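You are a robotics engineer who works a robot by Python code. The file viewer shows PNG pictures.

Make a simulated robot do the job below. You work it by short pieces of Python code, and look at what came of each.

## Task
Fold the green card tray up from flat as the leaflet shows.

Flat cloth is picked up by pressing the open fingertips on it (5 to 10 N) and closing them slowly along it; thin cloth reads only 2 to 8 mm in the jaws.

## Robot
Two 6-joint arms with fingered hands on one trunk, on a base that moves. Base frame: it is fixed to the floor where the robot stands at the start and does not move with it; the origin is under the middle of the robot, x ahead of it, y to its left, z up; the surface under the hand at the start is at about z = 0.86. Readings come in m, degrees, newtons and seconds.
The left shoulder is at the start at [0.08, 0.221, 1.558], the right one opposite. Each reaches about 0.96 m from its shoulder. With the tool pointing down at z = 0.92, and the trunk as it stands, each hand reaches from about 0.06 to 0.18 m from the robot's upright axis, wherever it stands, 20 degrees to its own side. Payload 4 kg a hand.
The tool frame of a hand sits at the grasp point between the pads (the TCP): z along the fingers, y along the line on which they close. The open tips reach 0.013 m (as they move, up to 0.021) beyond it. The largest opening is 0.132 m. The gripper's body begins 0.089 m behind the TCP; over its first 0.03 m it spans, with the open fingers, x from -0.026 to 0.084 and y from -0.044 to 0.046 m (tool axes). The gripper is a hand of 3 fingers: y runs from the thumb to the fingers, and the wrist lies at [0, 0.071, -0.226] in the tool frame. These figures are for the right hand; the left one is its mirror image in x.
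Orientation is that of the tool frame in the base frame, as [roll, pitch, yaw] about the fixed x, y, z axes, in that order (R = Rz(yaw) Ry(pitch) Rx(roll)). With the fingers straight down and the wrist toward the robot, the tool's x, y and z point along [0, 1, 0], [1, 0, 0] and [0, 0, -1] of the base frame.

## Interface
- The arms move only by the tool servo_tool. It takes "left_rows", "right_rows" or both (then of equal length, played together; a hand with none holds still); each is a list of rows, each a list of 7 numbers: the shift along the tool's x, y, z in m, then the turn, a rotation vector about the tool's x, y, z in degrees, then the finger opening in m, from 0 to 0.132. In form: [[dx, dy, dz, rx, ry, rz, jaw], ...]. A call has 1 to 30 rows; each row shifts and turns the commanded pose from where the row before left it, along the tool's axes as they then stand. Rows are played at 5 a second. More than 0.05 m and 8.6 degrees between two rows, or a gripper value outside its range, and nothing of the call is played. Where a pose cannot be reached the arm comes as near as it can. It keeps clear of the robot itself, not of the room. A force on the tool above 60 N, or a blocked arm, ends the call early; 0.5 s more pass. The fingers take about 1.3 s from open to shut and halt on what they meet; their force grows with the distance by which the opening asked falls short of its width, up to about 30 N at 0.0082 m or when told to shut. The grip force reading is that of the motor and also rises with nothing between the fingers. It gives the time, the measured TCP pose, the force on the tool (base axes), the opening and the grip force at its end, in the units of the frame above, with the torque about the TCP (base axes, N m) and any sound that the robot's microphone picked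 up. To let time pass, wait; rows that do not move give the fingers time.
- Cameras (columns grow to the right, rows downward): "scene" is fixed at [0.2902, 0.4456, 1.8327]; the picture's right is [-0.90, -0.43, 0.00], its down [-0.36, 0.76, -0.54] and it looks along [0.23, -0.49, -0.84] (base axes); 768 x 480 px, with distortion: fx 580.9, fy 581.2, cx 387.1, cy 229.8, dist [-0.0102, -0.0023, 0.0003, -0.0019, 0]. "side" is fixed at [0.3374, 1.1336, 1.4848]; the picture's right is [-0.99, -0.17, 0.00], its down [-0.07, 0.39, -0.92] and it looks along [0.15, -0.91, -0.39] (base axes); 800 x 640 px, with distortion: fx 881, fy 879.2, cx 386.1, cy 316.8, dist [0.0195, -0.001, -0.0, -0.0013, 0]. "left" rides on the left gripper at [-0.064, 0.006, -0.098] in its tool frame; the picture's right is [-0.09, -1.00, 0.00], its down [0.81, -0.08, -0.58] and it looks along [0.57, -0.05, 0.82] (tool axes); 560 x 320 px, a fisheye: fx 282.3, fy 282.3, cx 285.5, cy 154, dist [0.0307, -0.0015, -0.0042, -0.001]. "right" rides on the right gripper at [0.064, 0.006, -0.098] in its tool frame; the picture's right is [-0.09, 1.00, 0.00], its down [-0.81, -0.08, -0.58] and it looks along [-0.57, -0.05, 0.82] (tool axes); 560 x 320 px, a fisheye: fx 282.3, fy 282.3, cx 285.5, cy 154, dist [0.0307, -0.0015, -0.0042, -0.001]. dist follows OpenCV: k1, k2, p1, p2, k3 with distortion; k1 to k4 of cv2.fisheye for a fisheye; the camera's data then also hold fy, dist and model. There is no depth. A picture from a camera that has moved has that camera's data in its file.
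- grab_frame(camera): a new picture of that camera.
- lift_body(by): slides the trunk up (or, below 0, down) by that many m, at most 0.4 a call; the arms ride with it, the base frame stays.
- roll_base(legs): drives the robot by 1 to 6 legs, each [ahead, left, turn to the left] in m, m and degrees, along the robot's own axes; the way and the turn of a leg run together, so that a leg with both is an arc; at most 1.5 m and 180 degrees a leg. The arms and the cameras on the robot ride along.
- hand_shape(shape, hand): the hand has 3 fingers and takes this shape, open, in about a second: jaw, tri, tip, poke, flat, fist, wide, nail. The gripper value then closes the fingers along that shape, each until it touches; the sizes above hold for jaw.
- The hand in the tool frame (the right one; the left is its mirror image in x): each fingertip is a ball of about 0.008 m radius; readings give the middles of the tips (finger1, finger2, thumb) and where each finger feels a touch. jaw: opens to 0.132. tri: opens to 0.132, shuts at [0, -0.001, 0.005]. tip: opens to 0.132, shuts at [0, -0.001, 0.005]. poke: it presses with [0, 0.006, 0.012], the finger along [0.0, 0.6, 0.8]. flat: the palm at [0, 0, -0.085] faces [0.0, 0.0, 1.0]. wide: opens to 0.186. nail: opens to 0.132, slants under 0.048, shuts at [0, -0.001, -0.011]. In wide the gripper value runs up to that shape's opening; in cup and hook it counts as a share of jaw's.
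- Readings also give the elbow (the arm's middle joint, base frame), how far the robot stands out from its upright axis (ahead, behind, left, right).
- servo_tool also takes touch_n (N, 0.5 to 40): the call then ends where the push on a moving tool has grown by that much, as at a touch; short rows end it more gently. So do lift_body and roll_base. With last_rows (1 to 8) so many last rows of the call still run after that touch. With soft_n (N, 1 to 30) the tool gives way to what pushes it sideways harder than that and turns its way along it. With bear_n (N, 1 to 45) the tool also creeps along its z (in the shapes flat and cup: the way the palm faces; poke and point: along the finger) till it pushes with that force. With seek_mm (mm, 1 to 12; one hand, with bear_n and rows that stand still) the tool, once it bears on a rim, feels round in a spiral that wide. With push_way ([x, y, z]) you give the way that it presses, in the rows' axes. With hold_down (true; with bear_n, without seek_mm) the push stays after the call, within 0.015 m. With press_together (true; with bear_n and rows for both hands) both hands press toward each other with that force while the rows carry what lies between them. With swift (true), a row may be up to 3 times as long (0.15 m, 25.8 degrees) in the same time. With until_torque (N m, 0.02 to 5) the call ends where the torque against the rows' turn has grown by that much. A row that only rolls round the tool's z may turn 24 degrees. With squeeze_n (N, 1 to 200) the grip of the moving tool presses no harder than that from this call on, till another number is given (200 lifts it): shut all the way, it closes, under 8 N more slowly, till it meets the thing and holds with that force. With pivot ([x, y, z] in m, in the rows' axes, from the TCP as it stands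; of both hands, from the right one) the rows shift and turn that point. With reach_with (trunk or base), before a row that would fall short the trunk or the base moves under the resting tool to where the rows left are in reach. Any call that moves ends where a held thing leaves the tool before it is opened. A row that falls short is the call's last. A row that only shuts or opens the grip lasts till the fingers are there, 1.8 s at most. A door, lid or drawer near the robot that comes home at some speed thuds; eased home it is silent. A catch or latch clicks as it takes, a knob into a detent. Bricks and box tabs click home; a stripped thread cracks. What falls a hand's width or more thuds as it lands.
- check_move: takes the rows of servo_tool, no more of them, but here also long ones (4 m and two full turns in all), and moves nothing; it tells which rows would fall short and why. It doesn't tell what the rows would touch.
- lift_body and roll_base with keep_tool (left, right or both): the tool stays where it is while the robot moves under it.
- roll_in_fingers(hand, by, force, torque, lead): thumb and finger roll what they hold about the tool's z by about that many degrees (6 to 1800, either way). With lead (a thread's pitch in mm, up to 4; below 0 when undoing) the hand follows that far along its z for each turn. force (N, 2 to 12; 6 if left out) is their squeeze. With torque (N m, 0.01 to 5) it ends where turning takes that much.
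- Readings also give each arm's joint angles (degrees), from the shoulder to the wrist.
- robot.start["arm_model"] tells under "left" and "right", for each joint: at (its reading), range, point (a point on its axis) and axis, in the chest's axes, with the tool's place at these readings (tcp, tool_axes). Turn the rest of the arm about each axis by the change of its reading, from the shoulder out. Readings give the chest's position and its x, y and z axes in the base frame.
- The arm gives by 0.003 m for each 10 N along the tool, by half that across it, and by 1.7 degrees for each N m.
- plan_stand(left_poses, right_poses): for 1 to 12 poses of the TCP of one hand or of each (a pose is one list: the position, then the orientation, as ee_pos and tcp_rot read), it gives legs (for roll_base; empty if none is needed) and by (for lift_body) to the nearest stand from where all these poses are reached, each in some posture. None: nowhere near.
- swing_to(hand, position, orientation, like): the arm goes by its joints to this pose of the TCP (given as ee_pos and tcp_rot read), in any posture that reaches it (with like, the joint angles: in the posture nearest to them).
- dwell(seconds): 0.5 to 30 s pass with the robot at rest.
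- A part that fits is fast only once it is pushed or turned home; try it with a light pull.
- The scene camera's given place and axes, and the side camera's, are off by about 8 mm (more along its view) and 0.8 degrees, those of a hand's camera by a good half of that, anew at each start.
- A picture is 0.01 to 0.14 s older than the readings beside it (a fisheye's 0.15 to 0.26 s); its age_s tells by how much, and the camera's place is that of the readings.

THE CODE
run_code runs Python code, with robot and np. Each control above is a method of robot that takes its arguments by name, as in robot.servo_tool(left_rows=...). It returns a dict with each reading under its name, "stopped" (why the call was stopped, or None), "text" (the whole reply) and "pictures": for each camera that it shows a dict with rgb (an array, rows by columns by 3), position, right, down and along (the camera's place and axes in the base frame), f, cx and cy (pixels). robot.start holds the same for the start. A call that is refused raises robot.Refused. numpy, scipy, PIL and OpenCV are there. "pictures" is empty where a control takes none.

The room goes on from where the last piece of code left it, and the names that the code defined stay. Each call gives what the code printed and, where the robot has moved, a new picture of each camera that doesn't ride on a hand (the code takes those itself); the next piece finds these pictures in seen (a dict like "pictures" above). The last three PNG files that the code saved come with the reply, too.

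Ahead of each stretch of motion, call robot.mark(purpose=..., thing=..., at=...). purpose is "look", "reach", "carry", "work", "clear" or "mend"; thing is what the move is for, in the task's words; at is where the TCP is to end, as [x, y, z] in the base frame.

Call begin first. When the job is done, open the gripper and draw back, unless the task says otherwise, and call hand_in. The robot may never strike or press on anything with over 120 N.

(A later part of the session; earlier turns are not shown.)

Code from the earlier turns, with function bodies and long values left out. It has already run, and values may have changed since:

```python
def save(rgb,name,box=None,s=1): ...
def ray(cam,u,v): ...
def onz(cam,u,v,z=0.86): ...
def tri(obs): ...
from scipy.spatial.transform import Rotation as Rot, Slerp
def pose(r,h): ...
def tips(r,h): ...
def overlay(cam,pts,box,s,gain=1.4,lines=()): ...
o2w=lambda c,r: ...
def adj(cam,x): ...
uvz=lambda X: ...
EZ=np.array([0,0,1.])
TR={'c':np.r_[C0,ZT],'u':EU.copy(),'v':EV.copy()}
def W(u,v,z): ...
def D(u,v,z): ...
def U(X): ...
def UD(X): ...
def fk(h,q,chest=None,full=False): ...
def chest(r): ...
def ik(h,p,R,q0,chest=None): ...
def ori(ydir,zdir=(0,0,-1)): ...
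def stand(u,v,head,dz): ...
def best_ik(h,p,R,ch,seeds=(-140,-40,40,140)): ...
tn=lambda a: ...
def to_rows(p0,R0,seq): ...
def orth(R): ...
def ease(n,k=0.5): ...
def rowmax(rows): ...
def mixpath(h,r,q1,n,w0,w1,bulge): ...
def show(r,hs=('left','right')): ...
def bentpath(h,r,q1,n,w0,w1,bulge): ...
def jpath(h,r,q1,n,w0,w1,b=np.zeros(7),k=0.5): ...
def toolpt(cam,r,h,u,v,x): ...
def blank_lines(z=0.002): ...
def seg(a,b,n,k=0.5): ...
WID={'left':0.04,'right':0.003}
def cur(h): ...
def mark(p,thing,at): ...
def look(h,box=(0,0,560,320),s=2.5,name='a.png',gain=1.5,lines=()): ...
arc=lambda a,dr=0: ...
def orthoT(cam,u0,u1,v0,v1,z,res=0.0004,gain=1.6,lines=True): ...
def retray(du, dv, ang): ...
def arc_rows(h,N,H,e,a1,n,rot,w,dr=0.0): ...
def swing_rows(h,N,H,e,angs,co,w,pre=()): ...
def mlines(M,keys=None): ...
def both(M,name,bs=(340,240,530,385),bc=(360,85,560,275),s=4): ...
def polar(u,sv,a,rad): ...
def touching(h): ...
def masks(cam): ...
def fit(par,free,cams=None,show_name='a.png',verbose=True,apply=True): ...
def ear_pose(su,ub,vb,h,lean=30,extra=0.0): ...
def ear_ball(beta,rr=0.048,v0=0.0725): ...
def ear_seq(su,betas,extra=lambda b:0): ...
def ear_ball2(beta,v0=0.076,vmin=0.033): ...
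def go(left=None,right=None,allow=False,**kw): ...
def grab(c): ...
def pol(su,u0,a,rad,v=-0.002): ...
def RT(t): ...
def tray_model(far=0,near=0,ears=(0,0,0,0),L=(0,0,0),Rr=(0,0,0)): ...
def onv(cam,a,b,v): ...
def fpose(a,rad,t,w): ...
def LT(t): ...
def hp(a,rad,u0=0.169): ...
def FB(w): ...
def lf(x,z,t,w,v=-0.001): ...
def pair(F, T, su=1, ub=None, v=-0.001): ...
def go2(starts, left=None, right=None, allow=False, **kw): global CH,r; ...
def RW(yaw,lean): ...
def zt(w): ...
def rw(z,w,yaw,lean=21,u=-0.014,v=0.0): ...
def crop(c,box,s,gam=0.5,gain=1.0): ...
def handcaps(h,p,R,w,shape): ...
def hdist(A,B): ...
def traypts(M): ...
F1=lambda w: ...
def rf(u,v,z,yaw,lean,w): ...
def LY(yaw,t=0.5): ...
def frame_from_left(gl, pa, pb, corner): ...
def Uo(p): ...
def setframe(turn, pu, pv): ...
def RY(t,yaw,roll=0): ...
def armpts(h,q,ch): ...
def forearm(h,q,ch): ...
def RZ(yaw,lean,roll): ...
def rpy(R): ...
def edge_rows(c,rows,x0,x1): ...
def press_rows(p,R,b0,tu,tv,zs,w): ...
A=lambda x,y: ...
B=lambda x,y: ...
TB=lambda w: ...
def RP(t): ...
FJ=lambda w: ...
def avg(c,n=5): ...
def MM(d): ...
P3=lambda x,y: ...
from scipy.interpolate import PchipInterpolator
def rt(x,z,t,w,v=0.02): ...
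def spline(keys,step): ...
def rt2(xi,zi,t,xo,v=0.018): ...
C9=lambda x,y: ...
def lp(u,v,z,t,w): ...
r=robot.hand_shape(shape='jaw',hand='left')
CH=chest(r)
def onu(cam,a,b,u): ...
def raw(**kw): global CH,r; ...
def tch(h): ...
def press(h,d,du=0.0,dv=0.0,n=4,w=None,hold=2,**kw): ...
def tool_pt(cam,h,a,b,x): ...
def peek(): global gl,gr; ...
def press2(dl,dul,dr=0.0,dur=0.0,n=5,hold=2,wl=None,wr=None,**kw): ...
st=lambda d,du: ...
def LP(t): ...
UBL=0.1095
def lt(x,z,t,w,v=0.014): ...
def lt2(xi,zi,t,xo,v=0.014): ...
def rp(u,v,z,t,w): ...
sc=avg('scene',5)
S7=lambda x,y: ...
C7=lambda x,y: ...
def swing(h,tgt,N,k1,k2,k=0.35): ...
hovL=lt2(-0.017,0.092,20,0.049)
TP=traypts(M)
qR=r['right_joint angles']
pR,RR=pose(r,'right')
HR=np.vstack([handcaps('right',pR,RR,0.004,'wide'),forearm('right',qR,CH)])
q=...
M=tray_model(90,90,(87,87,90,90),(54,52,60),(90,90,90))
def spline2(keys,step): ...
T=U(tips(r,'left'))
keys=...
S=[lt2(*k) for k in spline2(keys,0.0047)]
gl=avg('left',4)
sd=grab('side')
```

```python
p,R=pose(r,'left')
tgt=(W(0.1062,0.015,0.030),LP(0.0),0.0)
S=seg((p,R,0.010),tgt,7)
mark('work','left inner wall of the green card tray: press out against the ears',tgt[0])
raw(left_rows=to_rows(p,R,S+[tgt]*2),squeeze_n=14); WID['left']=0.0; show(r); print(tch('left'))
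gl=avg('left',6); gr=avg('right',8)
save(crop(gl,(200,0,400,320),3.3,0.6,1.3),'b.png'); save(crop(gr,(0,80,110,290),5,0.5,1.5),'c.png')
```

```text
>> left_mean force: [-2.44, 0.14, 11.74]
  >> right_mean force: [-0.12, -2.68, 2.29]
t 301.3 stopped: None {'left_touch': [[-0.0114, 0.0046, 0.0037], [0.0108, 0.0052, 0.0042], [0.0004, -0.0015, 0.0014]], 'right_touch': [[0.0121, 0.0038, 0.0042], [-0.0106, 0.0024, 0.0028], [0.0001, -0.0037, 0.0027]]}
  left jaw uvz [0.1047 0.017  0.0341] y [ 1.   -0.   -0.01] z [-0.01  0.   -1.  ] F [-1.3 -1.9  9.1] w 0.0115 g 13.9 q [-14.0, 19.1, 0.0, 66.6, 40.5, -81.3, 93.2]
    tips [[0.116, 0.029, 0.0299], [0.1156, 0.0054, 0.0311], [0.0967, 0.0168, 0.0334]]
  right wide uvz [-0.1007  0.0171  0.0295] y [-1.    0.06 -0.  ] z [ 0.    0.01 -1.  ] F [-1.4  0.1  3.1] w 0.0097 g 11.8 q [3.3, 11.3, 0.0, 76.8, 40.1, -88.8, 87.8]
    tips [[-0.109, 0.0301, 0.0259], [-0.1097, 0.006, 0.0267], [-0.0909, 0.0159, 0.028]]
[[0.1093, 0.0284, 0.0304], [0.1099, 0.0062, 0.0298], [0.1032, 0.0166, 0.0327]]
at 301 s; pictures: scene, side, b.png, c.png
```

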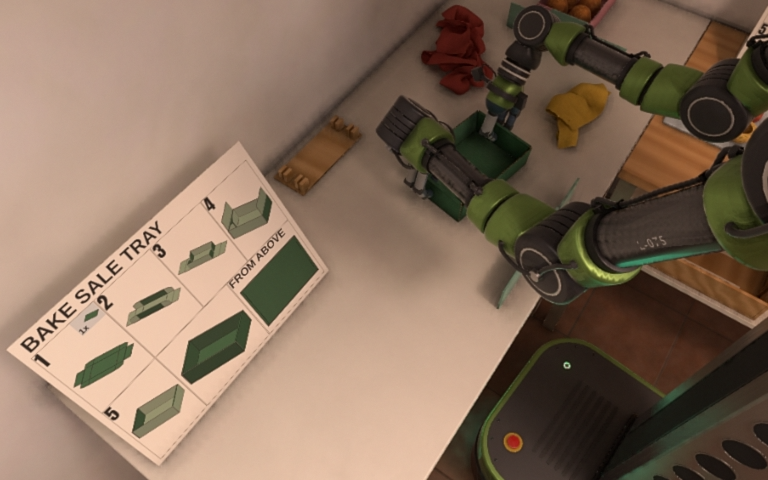

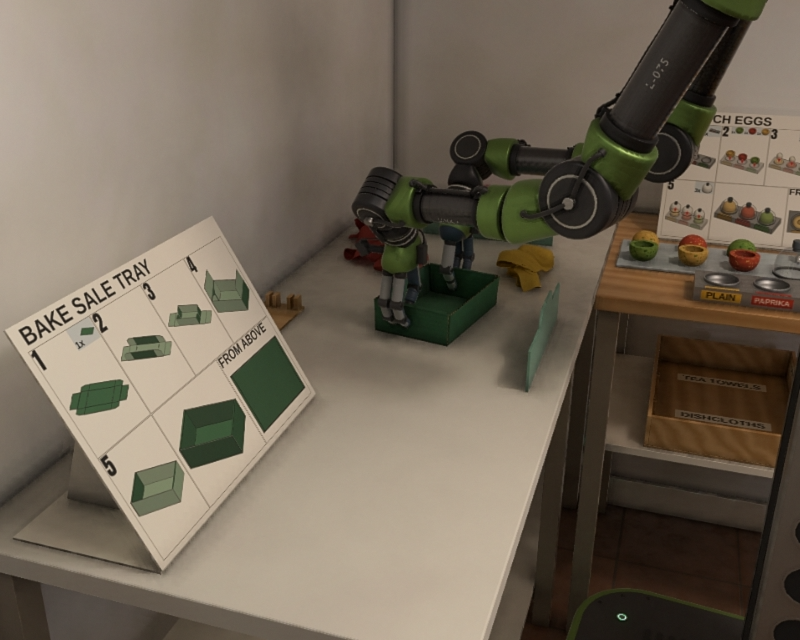

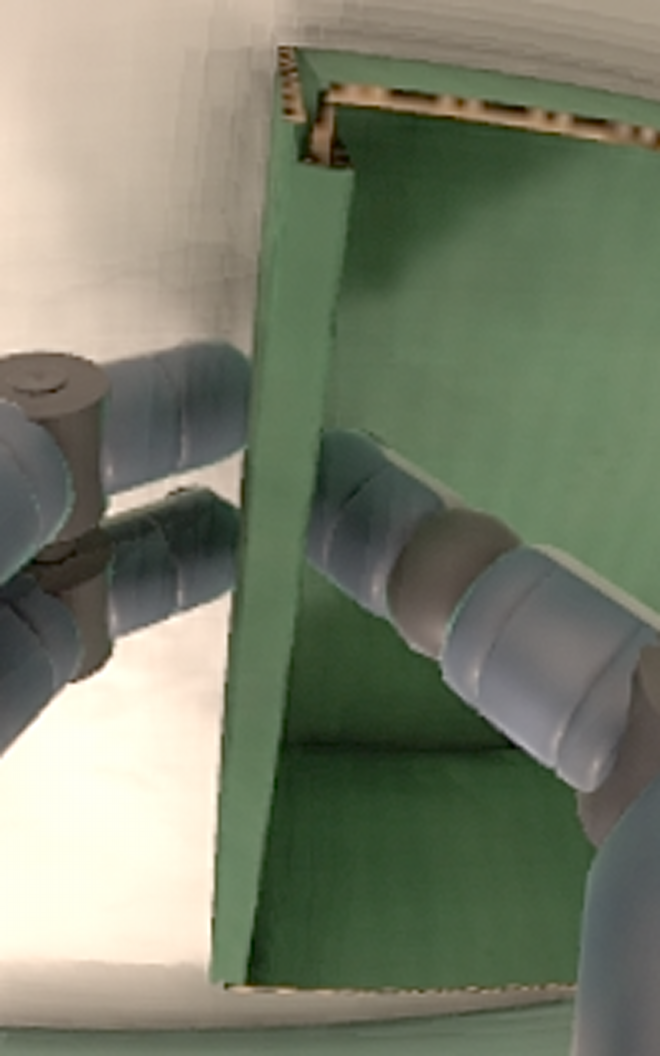

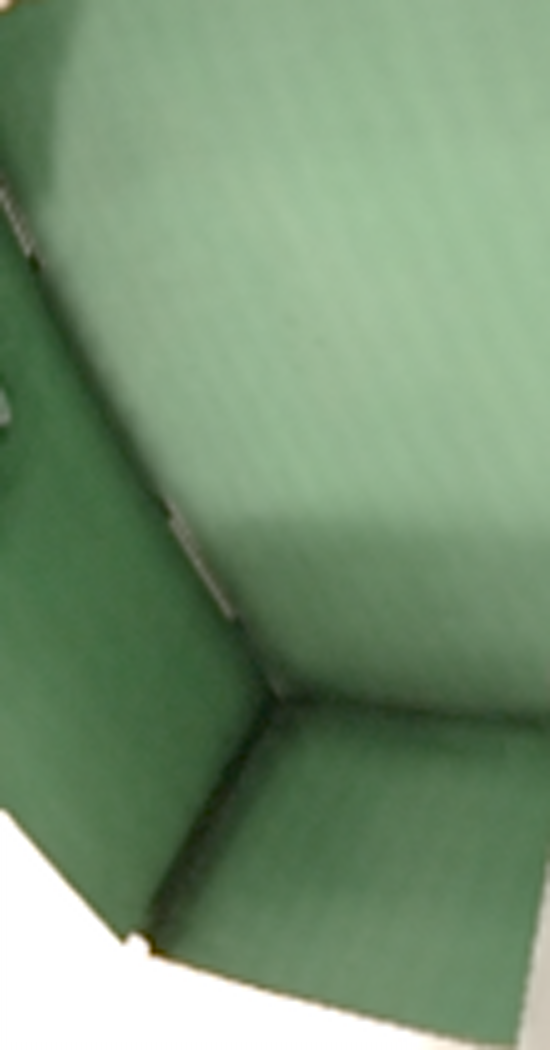

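```python
B3=lambda x,y:(200+x/3.3-0.5,y/3.3-0.5)
print('cam',U(gl['position']))
for nm,z,pts in (('inner edge',0.061,[(354,172),(323,430),(284,745),(248,983)]),('outer edge',0.0595,[(280,165),(252,420),(213,980)]),('far top',0.0585,[(330,92),(640,135)]),('near top',0.0585,[(230,987),(560,989)])):
    print(nm,[U(onz(gl,*B3(*q),0.86+z)).round(4).tolist() for q in pts])
qL=r['left_joint angles']; pL,RL=pose(r,'left'); HL=np.vstack([handcaps('left',pL,RL,0.004,'jaw'),forearm('left',qL,CH)])
pR,RR=pose(r,'right')
FW=lambda w:np.array([0,w/2+0.008,0.0045])
def rp(u,v,z,t,w): return (W(u,v,z)-RP(t)@FW(w),RP(t),w)
hovR=rp(0.105,-0.043,0.081,30,0.078)
S1=[(pR,RR,0.014),(pR,RR,0.024),(pR+0.004*EZ,RR,0.03),(pR+0.016*EZ,RR,0.032),(pR+0.032*EZ,RR,0.034),(pR+0.047*EZ,RR,0.036)]
def swing2(h,c,q0,tgt,N,k1,k2,ts):
    q1,e=best_ik(h,*tgt[:2],CH); Ra=fk(h,q0,CH)[1]; E0=Rot.from_matrix(c[1]@Ra.T).as_rotvec(); out=[]
    for t,tr in ts:
        R=Rot.from_rotvec(E0*(1-tr)).as_matrix()@fk(h,q0+(q1-q0)*tr,CH)[1]
        p=(1-t)**3*c[0]+3*t*(1-t)**2*(c[0]+k1)+3*t*t*(1-t)*(tgt[0]+k2)+t**3*tgt[0]
        out.append((p,R,c[2]+(tgt[2]-c[2])*t))
    return out
q0,_=ik('right',S1[-1][0],RR,r['right_joint angles'],CH)
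N=24; tt=np.linspace(0,1,N+1)[1:]; tr=np.array(ease(N-1,0.12)).tolist()+[1.0]
tp=1-(1-tt)**1.15
S2=swing2('right',S1[-1],q0,hovR,N,0.055*EZ+0.01*TR['u'],0.065*EZ-0.05*TR['u']+0.008*TR['v'],list(zip(tp,tr)))
S=S1+S2; print(len(S),rowmax(to_rows(pR,RR,S)))
M=tray_model(90,90,(90,90,90,90),(90,70,110),(90,90,90)); TP=traypts(M); q=q0
for s in S:
    q,e=ik('right',s[0],s[1],q,CH); H=np.vstack([handcaps('right',*s,'jaw'),forearm('right',q,CH)])
    print(U(s[0]).round(3),q.round(0),round(e,3),hdist(H,HL)[0],hdist(H,TP)[0])
```

```text
cam [0.1111 0.0842 0.1337]
inner edge [[0.1033, 0.0664, 0.061], [0.1031, 0.0426, 0.061], [0.1026, -0.0002, 0.061], [0.1027, -0.0637, 0.061]]
outer edge [[0.1091, 0.066, 0.0595], [0.1095, 0.0423, 0.0595], [0.1086, -0.0663, 0.0595]]
far top [[0.1057, 0.0722, 0.0585], [0.0796, 0.0724, 0.0585]]
near top [[0.1054, -0.0708, 0.0585], [0.0442, -0.072, 0.0585]]
30 (np.float64(0.016), np.float64(8.36))
[-0.101  0.017  0.029] [  3.  12.   0.  76.  40. -89.  88.] 0.0 0.0847 0.0015
[-0.101  0.017  0.029] [  3.  12.   0.  76.  40. -89.  88.] 0.0 0.0841 0.0065
[-0.101  0.017  0.033] [  3.  12.   0.  77.  40. -89.  88.] 0.0 0.0837 0.0094
[-0.101  0.017  0.045] [  3.  12.   0.  79.  40. -91.  89.] 0.0 0.0842 0.0103
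[-0.101  0.017  0.062] [  3.  11.   0.  82.  40. -93.  91.] 0.0 0.0869 0.0081
[-0.101  0.017  0.077] [  3.  11.   0.  84.  40. -95.  93.] 0.0 0.0915 0.0123
[-0.099  0.017  0.084] [  2.  10.   0.  88.  38. -96.  88.] 0.0 0.0917 0.0164
[-0.095  0.016  0.091] [  1.   9.   0.  91.  37. -98.  83.] 0.0 0.092 0.0213
[-0.091  0.014  0.096] [ -0.   7.   0.  93.  35. -99.  77.] 0.0 0.0913 0.0261
[-0.086  0.012  0.101] [  -2.    6.    0.   96.   33. -100.   71.] 0.0 0.0914 0.03
[-0.08   0.01   0.105] [  -3.    5.    0.   98.   31. -101.   65.] 0.0 0.0913 0.034
[-0.073  0.007  0.109] [  -4.    3.    0.  100.   29. -102.   59.] 0.0 0.0879 0.0385
[-0.066  0.004  0.111] [  -5.    2.    0.  102.   26. -103.   52.] 0.0 0.0847 0.0432
[-0.058  0.     0.113] [  -7.    1.    0.  103.   24. -103.   45.] 0.0 0.0819 0.0485
[-0.05  -0.003  0.114] [  -8.   -0.    0.  104.   22. -104.   37.] 0.0 0.0796 0.0436
[-0.042 -0.007  0.114] [  -9.   -1.    0.  105.   20. -104.   30.] 0.0 0.0777 0.0385
[-0.033 -0.01   0.114] [ -10.   -2.    0.  105.   17. -104.   22.] 0.0 0.0746 0.0335
[-0.024 -0.014  0.113] [ -11.   -2.    0.  105.   15. -105.   14.] 0.0 0.0612 0.0285
[-0.016 -0.018  0.111] [ -12.   -2.    0.  105.   13. -105.    6.] 0.0 0.0475 0.0236
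[-0.007 -0.021  0.109] [ -13.   -2.    0.  104.   10. -105.   -2.] 0.0 0.0346 0.019
[ 0.002 -0.025  0.106] [ -13.   -1.    0.  103.    8. -104.   -9.] 0.0 0.0235 0.0146
[ 0.01  -0.028  0.102] [ -14.   -1.    0.  102.    6. -104.  -17.] 0.0 0.0152 0.0108
[ 0.018 -0.031  0.098] [ -15.    0.    0.  101.    3. -104.  -25.] 0.0 0.011 0.0077
[ 0.026 -0.033  0.094] [ -16.    1.    0.   99.    1. -104.  -32.] 0.0 0.0043 0.0059
[ 0.034 -0.036  0.089] [ -17.    2.    0.   97.   -1. -103.  -39.] 0.0 0.0026 0.005
[ 0.041 -0.038  0.083] [ -18.    4.    0.   95.   -3. -103.  -46.] 0.0 0.0058 0.0057
[ 0.047 -0.04   0.078] [ -19.    5.    0.   92.   -5. -102.  -52.] 0.0 0.0051 0.0078
[ 0.053 -0.041  0.072] [ -20.    7.    0.   90.   -7. -101.  -59.] 0.0 0.006 0.0109
[ 0.058 -0.042  0.066] [ -21.    9.    0.   87.   -9. -100.  -65.] 0.0 0.0078 0.0124
[ 0.062 -0.043  0.061] [-21.   9.   0.  86.  -9. -99. -64.] 0.0 0.0093 0.0086
at 301 s; pictures: none, as the robot has not moved
```

```python
mark('clear','right end wall of the green card tray',S1[-1][0])
raw(right_rows=to_rows(pR,RR,S1),squeeze_n=200); WID['right']=0.036; show(r)
gl=avg('left',6); sd=avg('side',5)
save(crop(gl,(200,0,560,320),3.3,0.6,1.3),'b.png'); save(crop(sd,(350,245,510,355),7,0.55,1.4),'a.png')
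```

```text
t 303.6 stopped: None {'left_touch': [[-0.012, 0.005, 0.0043], [0.0111, 0.0053, 0.0036], [0.0001, -0.0023, 0.0013]]}
  left jaw uvz [0.1046 0.0164 0.034 ] y [ 1.   -0.   -0.01] z [-0.01  0.   -1.  ] F [ 0.4 -0.8 10.4] w 0.0117 g 14.3 q [-14.1, 19.1, 0.0, 66.6, 40.5, -81.3, 93.3]
    tips [[0.1155, 0.0285, 0.0311], [0.1151, 0.0047, 0.029], [0.0966, 0.0162, 0.0333]]
  right wide uvz [-0.1006  0.0143  0.0746] y [-1.    0.06 -0.  ] z [ 0.    0.01 -1.  ] F [-0.4 -1.2  0.2] w 0.0379 g 0.2 q [3.3, 10.4, 0.0, 85.6, 40.3, -94.8, 92.9]
    tips [[-0.1259, 0.0277, 0.0692], [-0.1271, 0.0034, 0.0691], [-0.0736, 0.0121, 0.0707]]
at 304 s; pictures: scene, side, b.png, a.png
```

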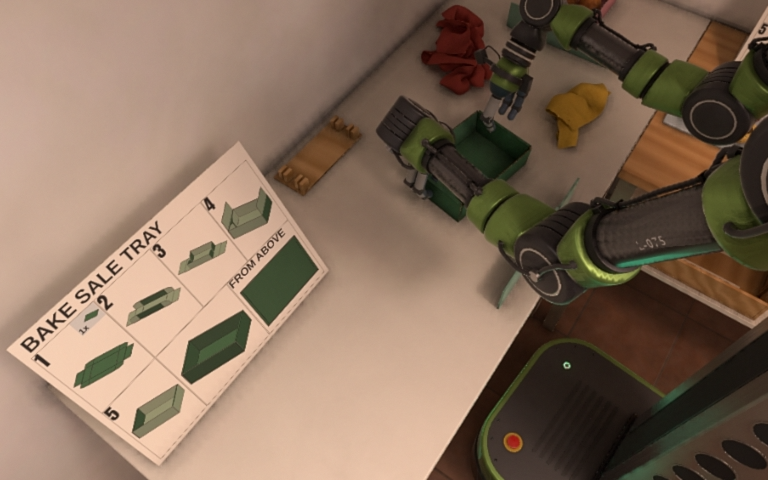

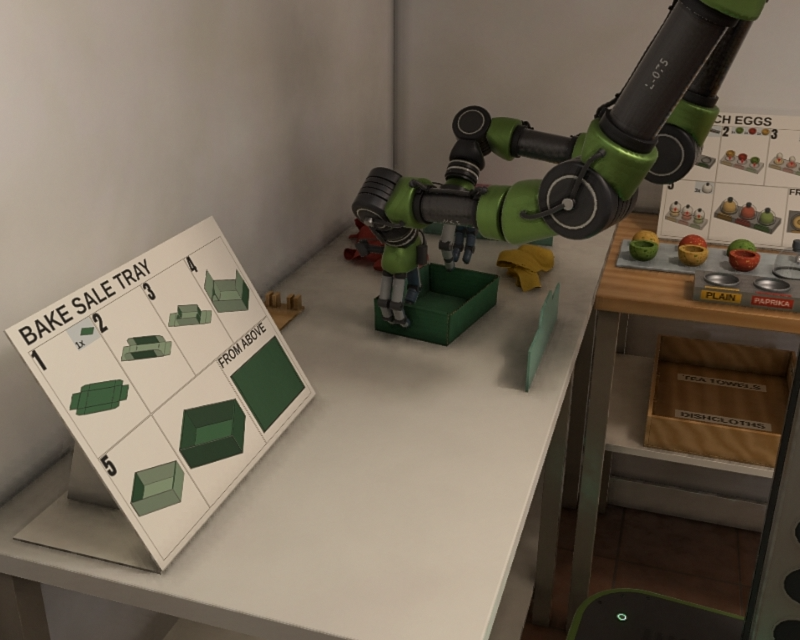

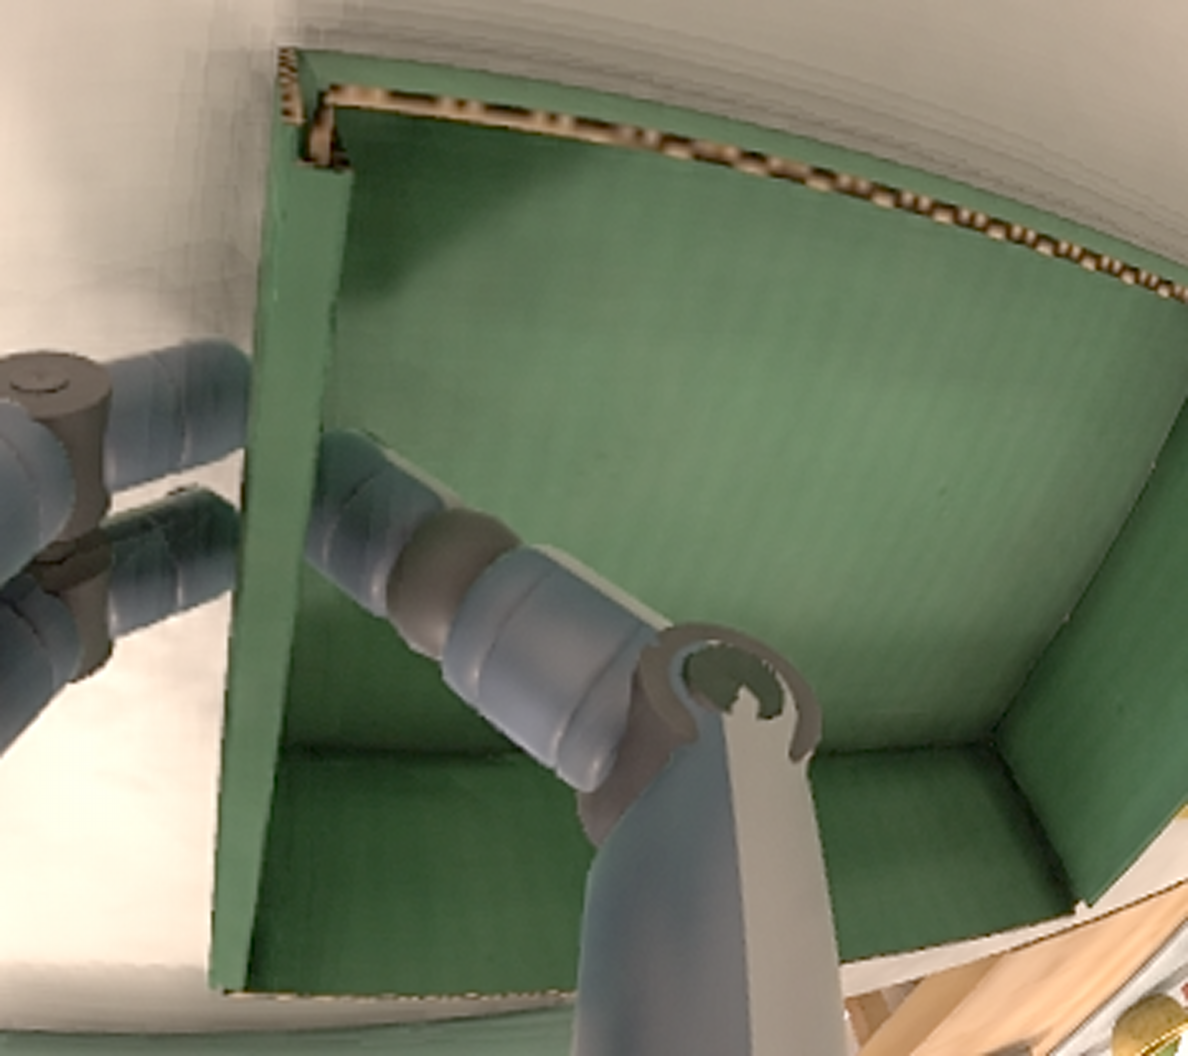

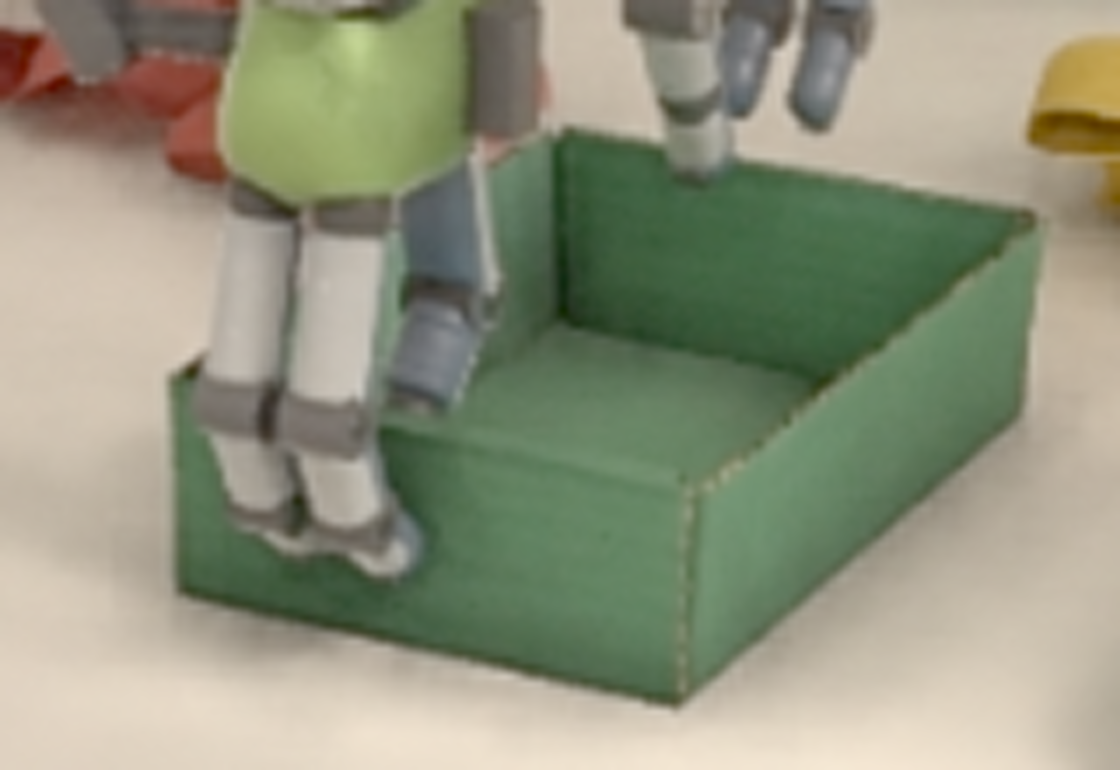

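```python
def hc(h,p,R,w):
    sx=-1 if h=='right' else 1
    blk=np.array([[*(p+R@np.array([sx*0.038,0.005,z])),0.016] for z in np.linspace(-0.108,-0.145,5)])
    return np.vstack([handcaps(h,p,R,w,'jaw'),blk])
qL=r['left_joint angles']; pL,RL=pose(r,'left'); HL=np.vstack([hc('left',pL,RL,0.004),forearm('left',qL,CH)])
hovR=rp(0.105,-0.043,0.081,30,0.078); c=cur('right'); q0=np.array(r['right_joint angles'])
N=28; tt=np.linspace(0,1,N+1)[1:]; tr=np.array(ease(N-4,0.15)).tolist()+[1.0]*4
tp=np.array(ease(N,0.3))
S=swing2('right',c,q0,hovR,N,0.055*EZ+0.005*TR['u'],0.065*EZ-0.05*TR['u']+0.004*TR['v'],list(zip(tp,tr)))
print(rowmax(to_rows(*c[:2],S))); q=q0; out=[]
for s in S:
    q,e=ik('right',s[0],s[1],q,CH); H=np.vstack([hc('right',*s),forearm('right',q,CH)])
    out.append((round(float(e),3),hdist(H,HL)[0],hdist(H,TP)[0]))
print(out)
assert min(o[1] for o in out)>0.007 and min(o[2] for o in out)>0.005
mark('reach','top of the left end wall of the green card tray',hovR[0])
go(right=S); show(r)
gl=avg('left',6); gr=avg('right',6)
save(crop(gl,(200,0,400,320),3.3,0.6,1.3),'b.png'); save(crop(gr,(0,0,560,320),3,0.6,1.3),'c.png')
```

```text
(np.float64(0.0094), np.float64(8.13))
[(0.0, 0.0912, 0.0134), (0.0, 0.0923, 0.0163), (0.0, 0.0942, 0.0198), (0.0, 0.0969, 0.024), (0.0, 0.0995, 0.0272), (0.0, 0.1008, 0.0304), (0.0, 0.0988, 0.0339), (0.0, 0.0947, 0.038), (0.0, 0.0926, 0.0408), (0.0, 0.0924, 0.0437), (0.0, 0.0932, 0.0405), (0.0, 0.0893, 0.0372), (0.0, 0.078, 0.0339), (0.0, 0.0658, 0.0305), (0.0, 0.0532, 0.0273), (0.0, 0.0415, 0.0242), (0.0, 0.0314, 0.0213), (0.0, 0.0237, 0.0187), (0.0, 0.0192, 0.0166), (0.0, 0.0124, 0.015), (0.0, 0.0086, 0.0142), (0.0, 0.0088, 0.0144), (0.0, 0.0078, 0.0157), (0.0, 0.0078, 0.0179), (0.0, 0.0072, 0.0166), (0.0, 0.007, 0.0157), (0.0, 0.0051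, 0.0125), (0.0, 0.0031, 0.0086)]
Traceback (most recent call last):
  File "code164", line 16, in <module>
    assert min(o[1] for o in out)>0.007 and min(o[2] for o in out)>0.005
           ^^^^^^^^^^^^^^^^^^^^^^^^^^^^^^^^^^^^^^^^^^^^^^^^^^^^^^^^^^^^^
AssertionError
at 304 s; pictures: none, as the robot has not moved
```

```python
hovR=rp(0.105,-0.046,0.081,30,0.078)
S=swing2('right',c,q0,hovR,N,0.055*EZ+0.005*TR['u'],0.065*EZ-0.05*TR['u']+0.002*TR['v'],list(zip(tp,tr)))
q=q0; out=[]
for s in S:
    q,e=ik('right',s[0],s[1],q,CH); H=np.vstack([hc('right',*s),forearm('right',q,CH)])
    out.append((hdist(H,HL),hdist(H,TP)[0]))
print(out[-10:]); print('pressed',hdist(hc('right',*rp(0.106,-0.046,0.063,32,0.078)),HL))
assert min(o[0][0] for o in out)>0.005 and min(o[1] for o in out)>0.005
mark('reach','top of the left end wall of the green card tray',hovR[0])
go(right=S); show(r)
gl=avg('left',6); gr=avg('right',6)
save(crop(gl,(200,0,400,320),3.3,0.6,1.3),'b.png'); save(crop(gr,(0,0,560,320),3,0.6,1.3),'c.png')
```

```text
[((0.0211, np.int64(0), np.int64(9)), 0.014), ((0.0144, np.int64(3), np.int64(8)), 0.0121), ((0.0116, np.int64(3), np.int64(8)), 0.011), ((0.0112, np.int64(3), np.int64(9)), 0.011), ((0.0107, np.int64(4), np.int64(9)), 0.0122), ((0.0109, np.int64(4), np.int64(9)), 0.0144), ((0.0104, np.int64(4), np.int64(9)), 0.0133), ((0.0087, np.int64(4), np.int64(13)), 0.0124), ((0.0061, np.int64(4), np.int64(13)), 0.0118), ((0.0041, np.int64(4), np.int64(13)), 0.0086)]
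pressed (0.0155, np.int64(4), np.int64(13))
Traceback (most recent call last):
  File "code165", line 9, in <module>
    assert min(o[0][0] for o in out)>0.005 and min(o[1] for o in out)>0.005
           ^^^^^^^^^^^^^^^^^^^^^^^^^^^^^^^^^^^^^^^^^^^^^^^^^^^^^^^^^^^^^^^^
AssertionError
at 304 s; pictures: none, as the robot has not moved
```

```python
hovR=rp(0.105,-0.045,0.075,30,0.078)
S=swing2('right',c,q0,hovR,N,0.06*EZ+0.005*TR['u'],0.05*EZ-0.055*TR['u']+0.002*TR['v'],list(zip(tp,tr)))
q=q0; out=[]
for s in S:
    q,e=ik('right',s[0],s[1],q,CH); H=np.vstack([hc('right',*s),forearm('right',q,CH)])
    out.append((hdist(H,HL)[0],hdist(H,TP)[0]))
print(out[-12:])
assert min(o[0] for o in out)>0.005 and min(o[1] for o in out)>0.002
mark('reach','top of the left end wall of the green card tray',hovR[0])
go(right=S); show(r)
gl=avg('left',6); gr=avg('right',6)
save(crop(gl,(200,0,400,320),3.3,0.6,1.3),'b.png'); save(crop(gr,(0,0,560,320),3,0.6,1.3),'c.png')
```

```text
[(0.0336, 0.0138), (0.0266, 0.0113), (0.0205, 0.0095), (0.0125, 0.0086), (0.0102, 0.0089), (0.0141, 0.0101), (0.0128, 0.0123), (0.0116, 0.0154), (0.0107, 0.0142), (0.0107, 0.0096), (0.0083, 0.0054), (0.0065, 0.0029)]
  >> left_touch: [[-0.0123, 0.0046, 0.0029], [0.0118, 0.0052, 0.0039], [-0.0004, -0.0024, 0.0]]
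t 310.1 stopped: None {'left_touch': [[-0.0123, 0.0046, 0.0029], [0.0118, 0.0052, 0.0039], [-0.0004, -0.0024, 0.0]]}
  left jaw uvz [0.1047 0.0164 0.0339] y [ 1.   -0.   -0.01] z [-0.01  0.   -1.  ] F [-0.8  0.2  9.2] w 0.0117 g 14.0 q [-14.1, 19.1, 0.0, 66.6, 40.5, -81.2, 93.2]
    tips [[0.1156, 0.0285, 0.031], [0.1152, 0.0047, 0.0289], [0.0967, 0.0162, 0.0332]]
  right wide uvz [ 0.0611 -0.0415  0.0547] y [ 0.87 -0.    0.5 ] z [ 0.5  -0.01 -0.87] F [ 0.1 -0.5  0.4] w 0.0761 g 0.0 q [-21.6, 8.9, 0.0, 85.2, -9.2, -98.8, -63.7]
    tips [[0.1036, -0.0542, 0.0733], [0.1032, -0.0296, 0.073], [0.0211, -0.041, 0.0288]]
at 310 s; pictures: scene, side, b.png, c.png
```

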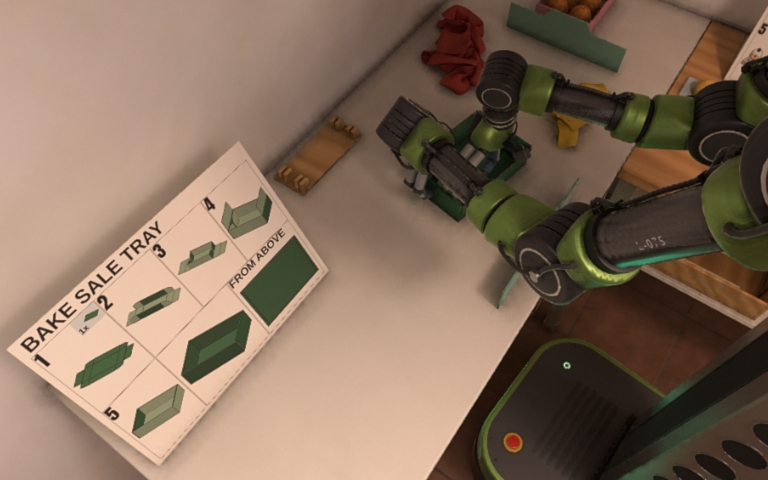

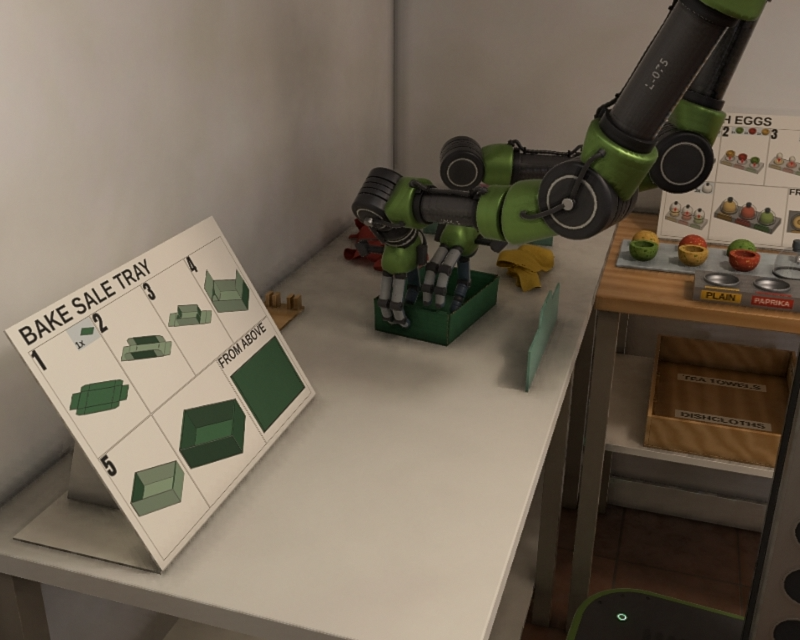

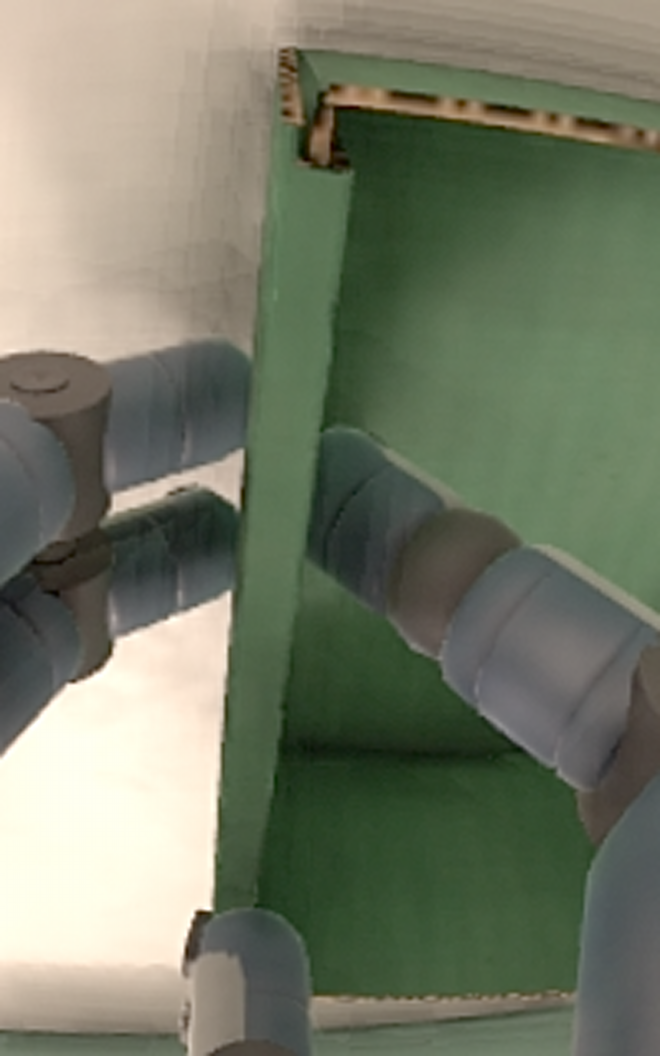

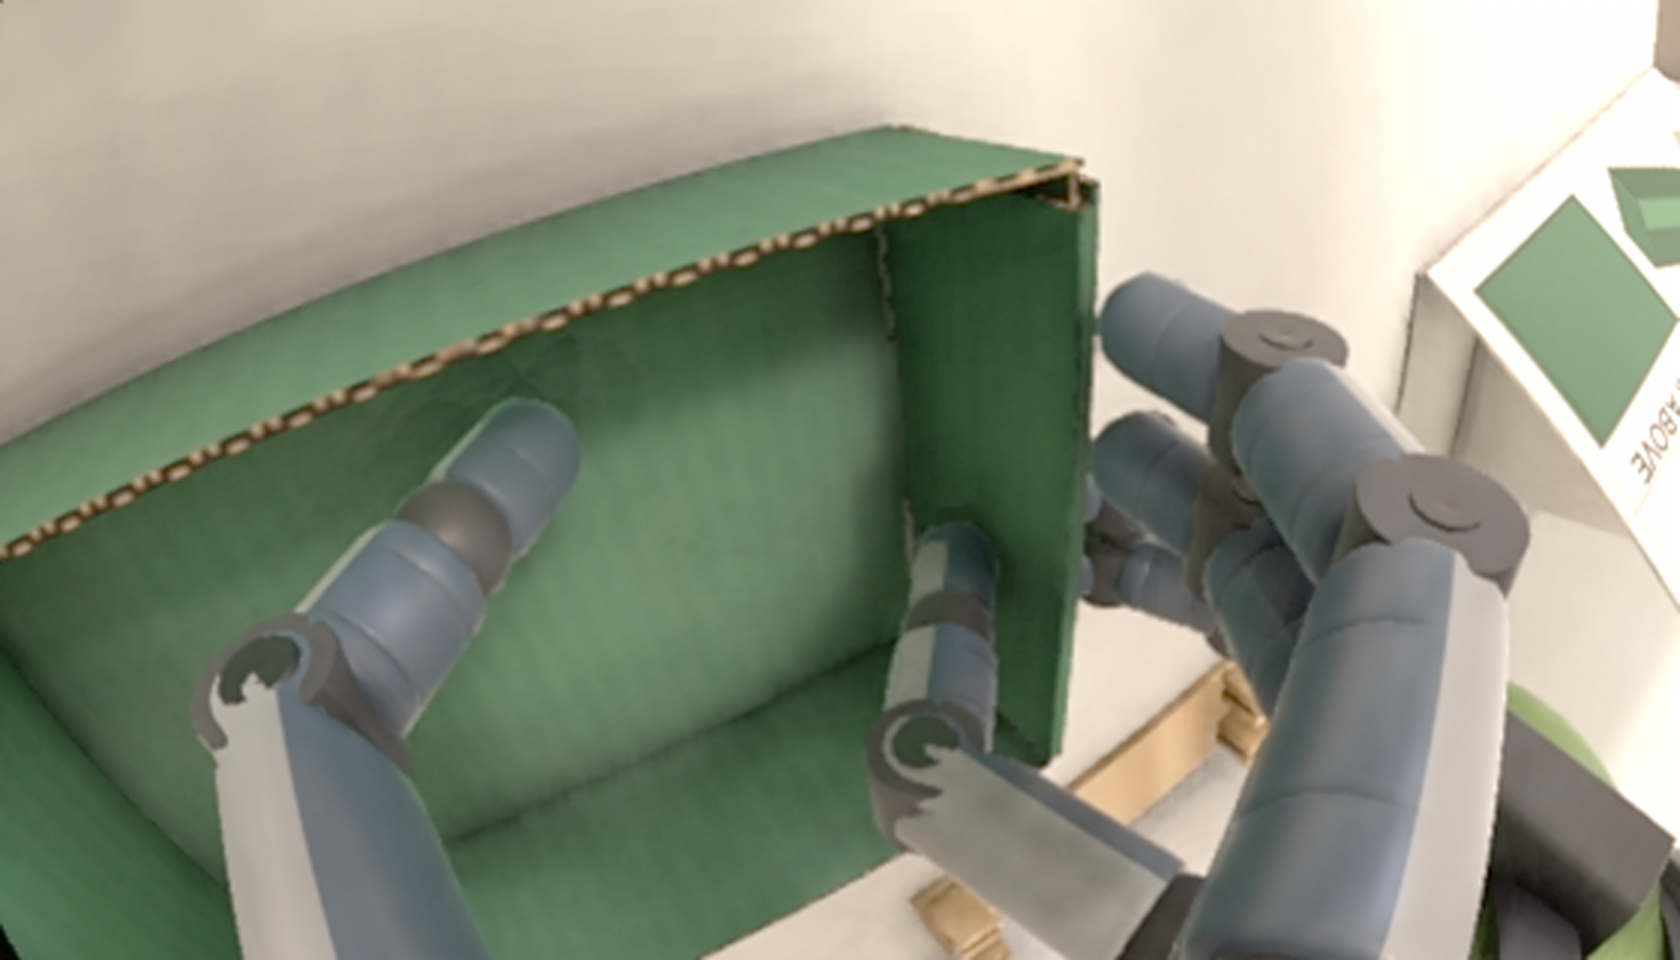

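```python
p,R=pose(r,'right'); st=lambda d,du:[*map(float,R.T@(-d*EZ+du*TR['u'])),0,0,0,0.078]
rows=[st(0.001,0.0009),st(0.0015,0.0006)]+[st(0.002,-0.001/7)]*7+[st(0,0)]*2
mark('work','top of the left end wall of the green card tray: press down',p-0.011*EZ)
raw(right_rows=rows)
def peek():
    global gl,gr
    show(r); print('touch L',tch('left'),'R',tch('right'))
    gl=avg('left',5); gr=avg('right',8)
    save(np.hstack([crop(gr,(220,30,420,280),4,0.55,1.4),crop(gl,(220,0,340,320),3.125,0.55,1.4)]),'a.png')
peek()
```

```text
>> left_mean force: [1.6, 1.53, 7.72]
  >> right_mean force: [-1.38, -0.89, 11.05]
t 312.9 stopped: None {'left_touch': [[-0.0124, 0.005, 0.0036], [0.0115, 0.0052, 0.003], [-0.0009, -0.0022, 0.0011]], 'right_touch': [[0.0122, 0.0464, 0.0092], [-0.0119, 0.0469, 0.009], None]}
  left jaw uvz [0.1066 0.0171 0.0324] y [ 1.   -0.   -0.01] z [-0.01  0.   -1.  ] F [1.5 0.7 6.9] w 0.0118 g 13.6 q [-14.0, 19.2, 0.0, 66.3, 40.4, -81.1, 93.1]
    tips [[0.1175, 0.0292, 0.0295], [0.117, 0.0054, 0.0274], [0.0986, 0.0169, 0.0317]]
  right wide uvz [ 0.063  -0.0421  0.0432] y [ 0.86 -0.    0.51] z [ 0.51 -0.   -0.86] F [-1.3 -0.5 10.7] w 0.0788 g 0.0 q [-21.2, 8.7, 0.0, 83.2, -8.3, -96.0, -63.7]
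    tips [[0.1084, -0.0542, 0.0641], [0.1087, -0.0309, 0.0648], [0.0248, -0.0417, 0.0162]]
touch L [[0.1115, 0.0295, 0.0288], [0.1117, 0.0056, 0.0293], [0.1044, 0.018, 0.0313]] R [[0.1075, -0.0544, 0.0591], [0.1079, -0.0303, 0.0595], None]
at 313 s; pictures: scene, side, a.png
```

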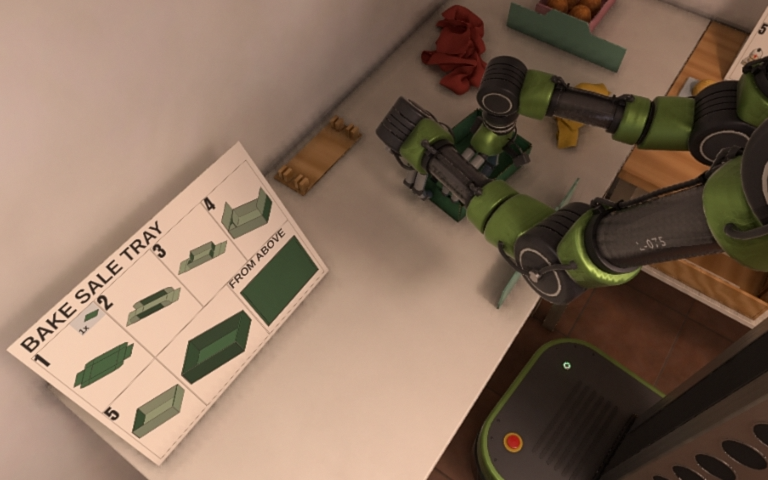

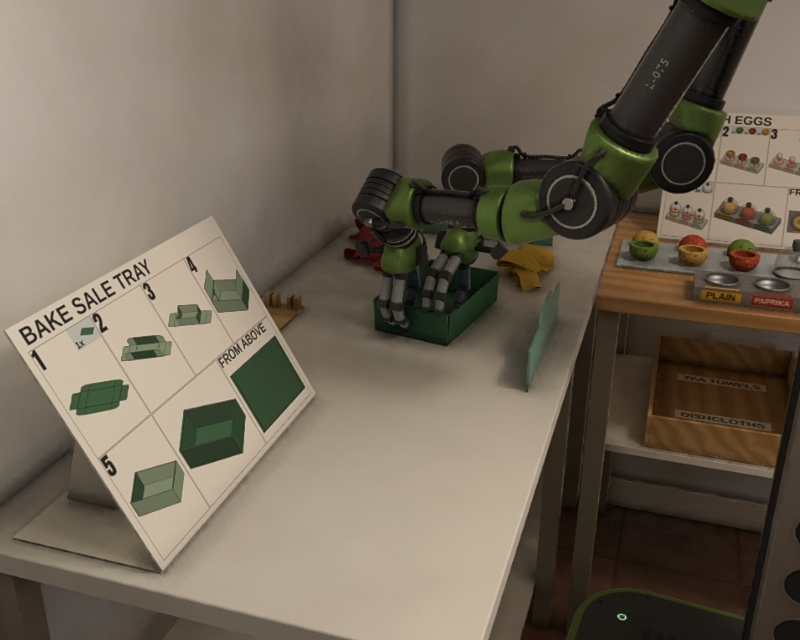

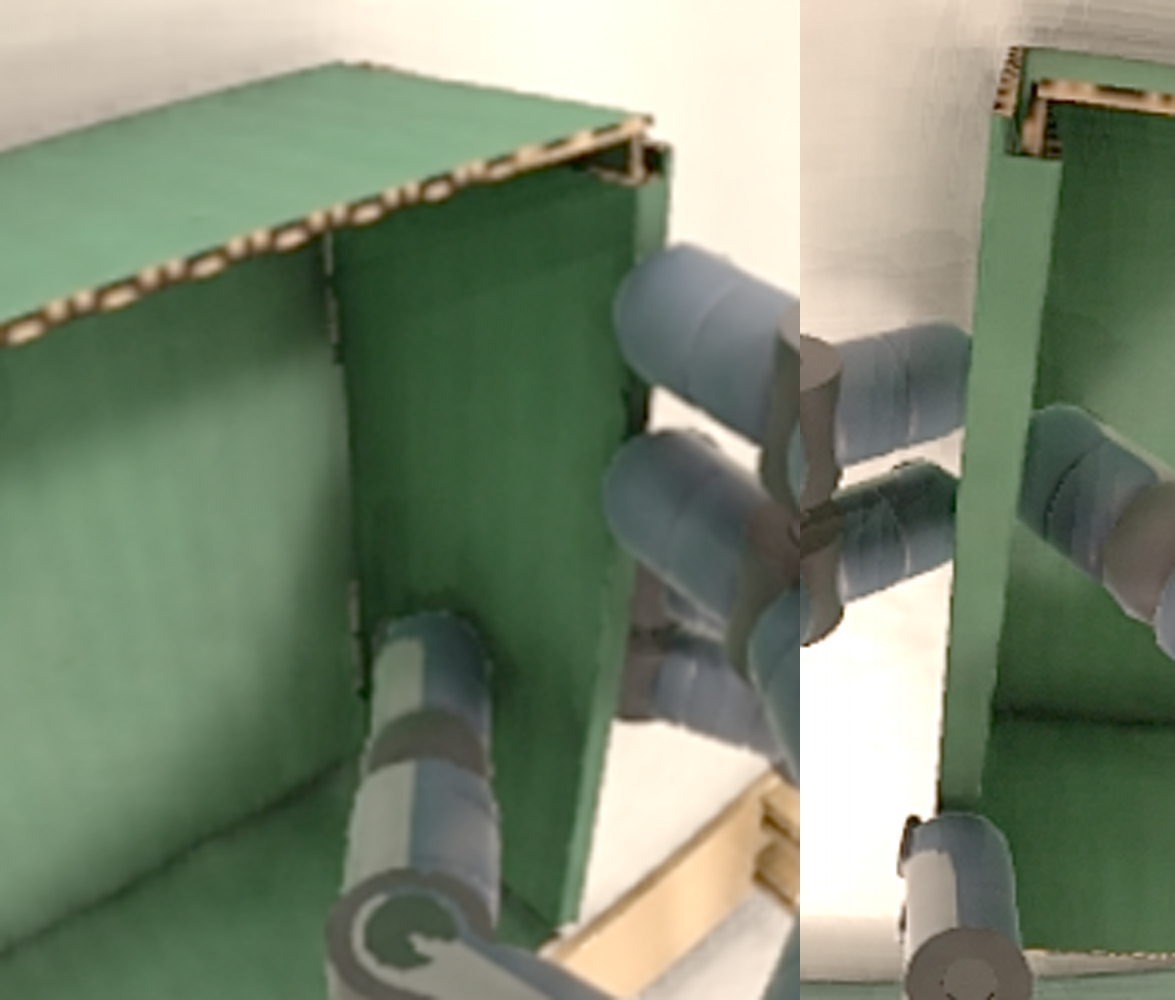

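```python
def rows_for(h,steps,w):
    p,R=pose(r,h); return [[*map(float,R.T@(-d*EZ+du*TR['u'])),0,0,0,w] for d,du in steps]
sr=[(0.0004,-0.0014)]*3+[(0.002,-0.0005)]*5+[(0,0)]*2
sl=[(0.0,-0.0003)]*3+[(0.0005,0)]*5+[(0,0)]*2
mark('work','top of the left end wall of the green card tray: press down',pose(r,'right')[0]-0.004*EZ-0.004*TR['u'])
raw(right_rows=rows_for('right',sr,0.078),left_rows=rows_for('left',sl,0.0)); peek()
```

```text
>> left_mean force: [1.98, 0.07, 9.19]
  >> right_mean force: [-4.17, 1.17, 30.01]
  >> heard: click, click
t 315.6 stopped: None {'left_touch': [[-0.0112, 0.0047, 0.0031], [0.0119, 0.0049, 0.0033], [0.0008, -0.0022, 0.0014]], 'right_touch': [[0.0143, 0.0512, 0.0127], [-0.0116, 0.0518, 0.0121], [0.0034, -0.0516, 0.014]], 'heard': 'click, click'}
  left jaw uvz [0.1049 0.0172 0.0313] y [ 1.    0.   -0.01] z [-0.01  0.01 -1.  ] F [1.6 1.7 9.2] w 0.0127 g 13.7 q [-14.1, 19.6, 0.0, 65.3, 40.5, -80.5, 92.8]
    tips [[0.1158, 0.0294, 0.0284], [0.1157, 0.0053, 0.028], [0.0969, 0.017, 0.0306]]
  right wide uvz [ 0.0571 -0.0414  0.0413] y [ 0.85 -0.01  0.52] z [ 0.52  0.01 -0.85] F [ 0.4 -4.3 31.3] w 0.0803 g 0.0 q [-20.1, 8.4, 0.0, 82.9, -7.7, -94.6, -64.6]
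    tips [[0.1011, -0.0527, 0.0625], [0.1019, -0.0299, 0.0634], [0.0202, -0.0409, 0.0125]]
touch L [[0.1096, 0.0285, 0.0282], [0.1098, 0.0054, 0.0279], [0.1027, 0.0164, 0.0299]] R [[0.1074, -0.056, 0.0572], [0.1076, -0.0301, 0.0582], [0.0205, -0.0444, 0.0023]]
at 316 s; pictures: scene, side, a.png
```

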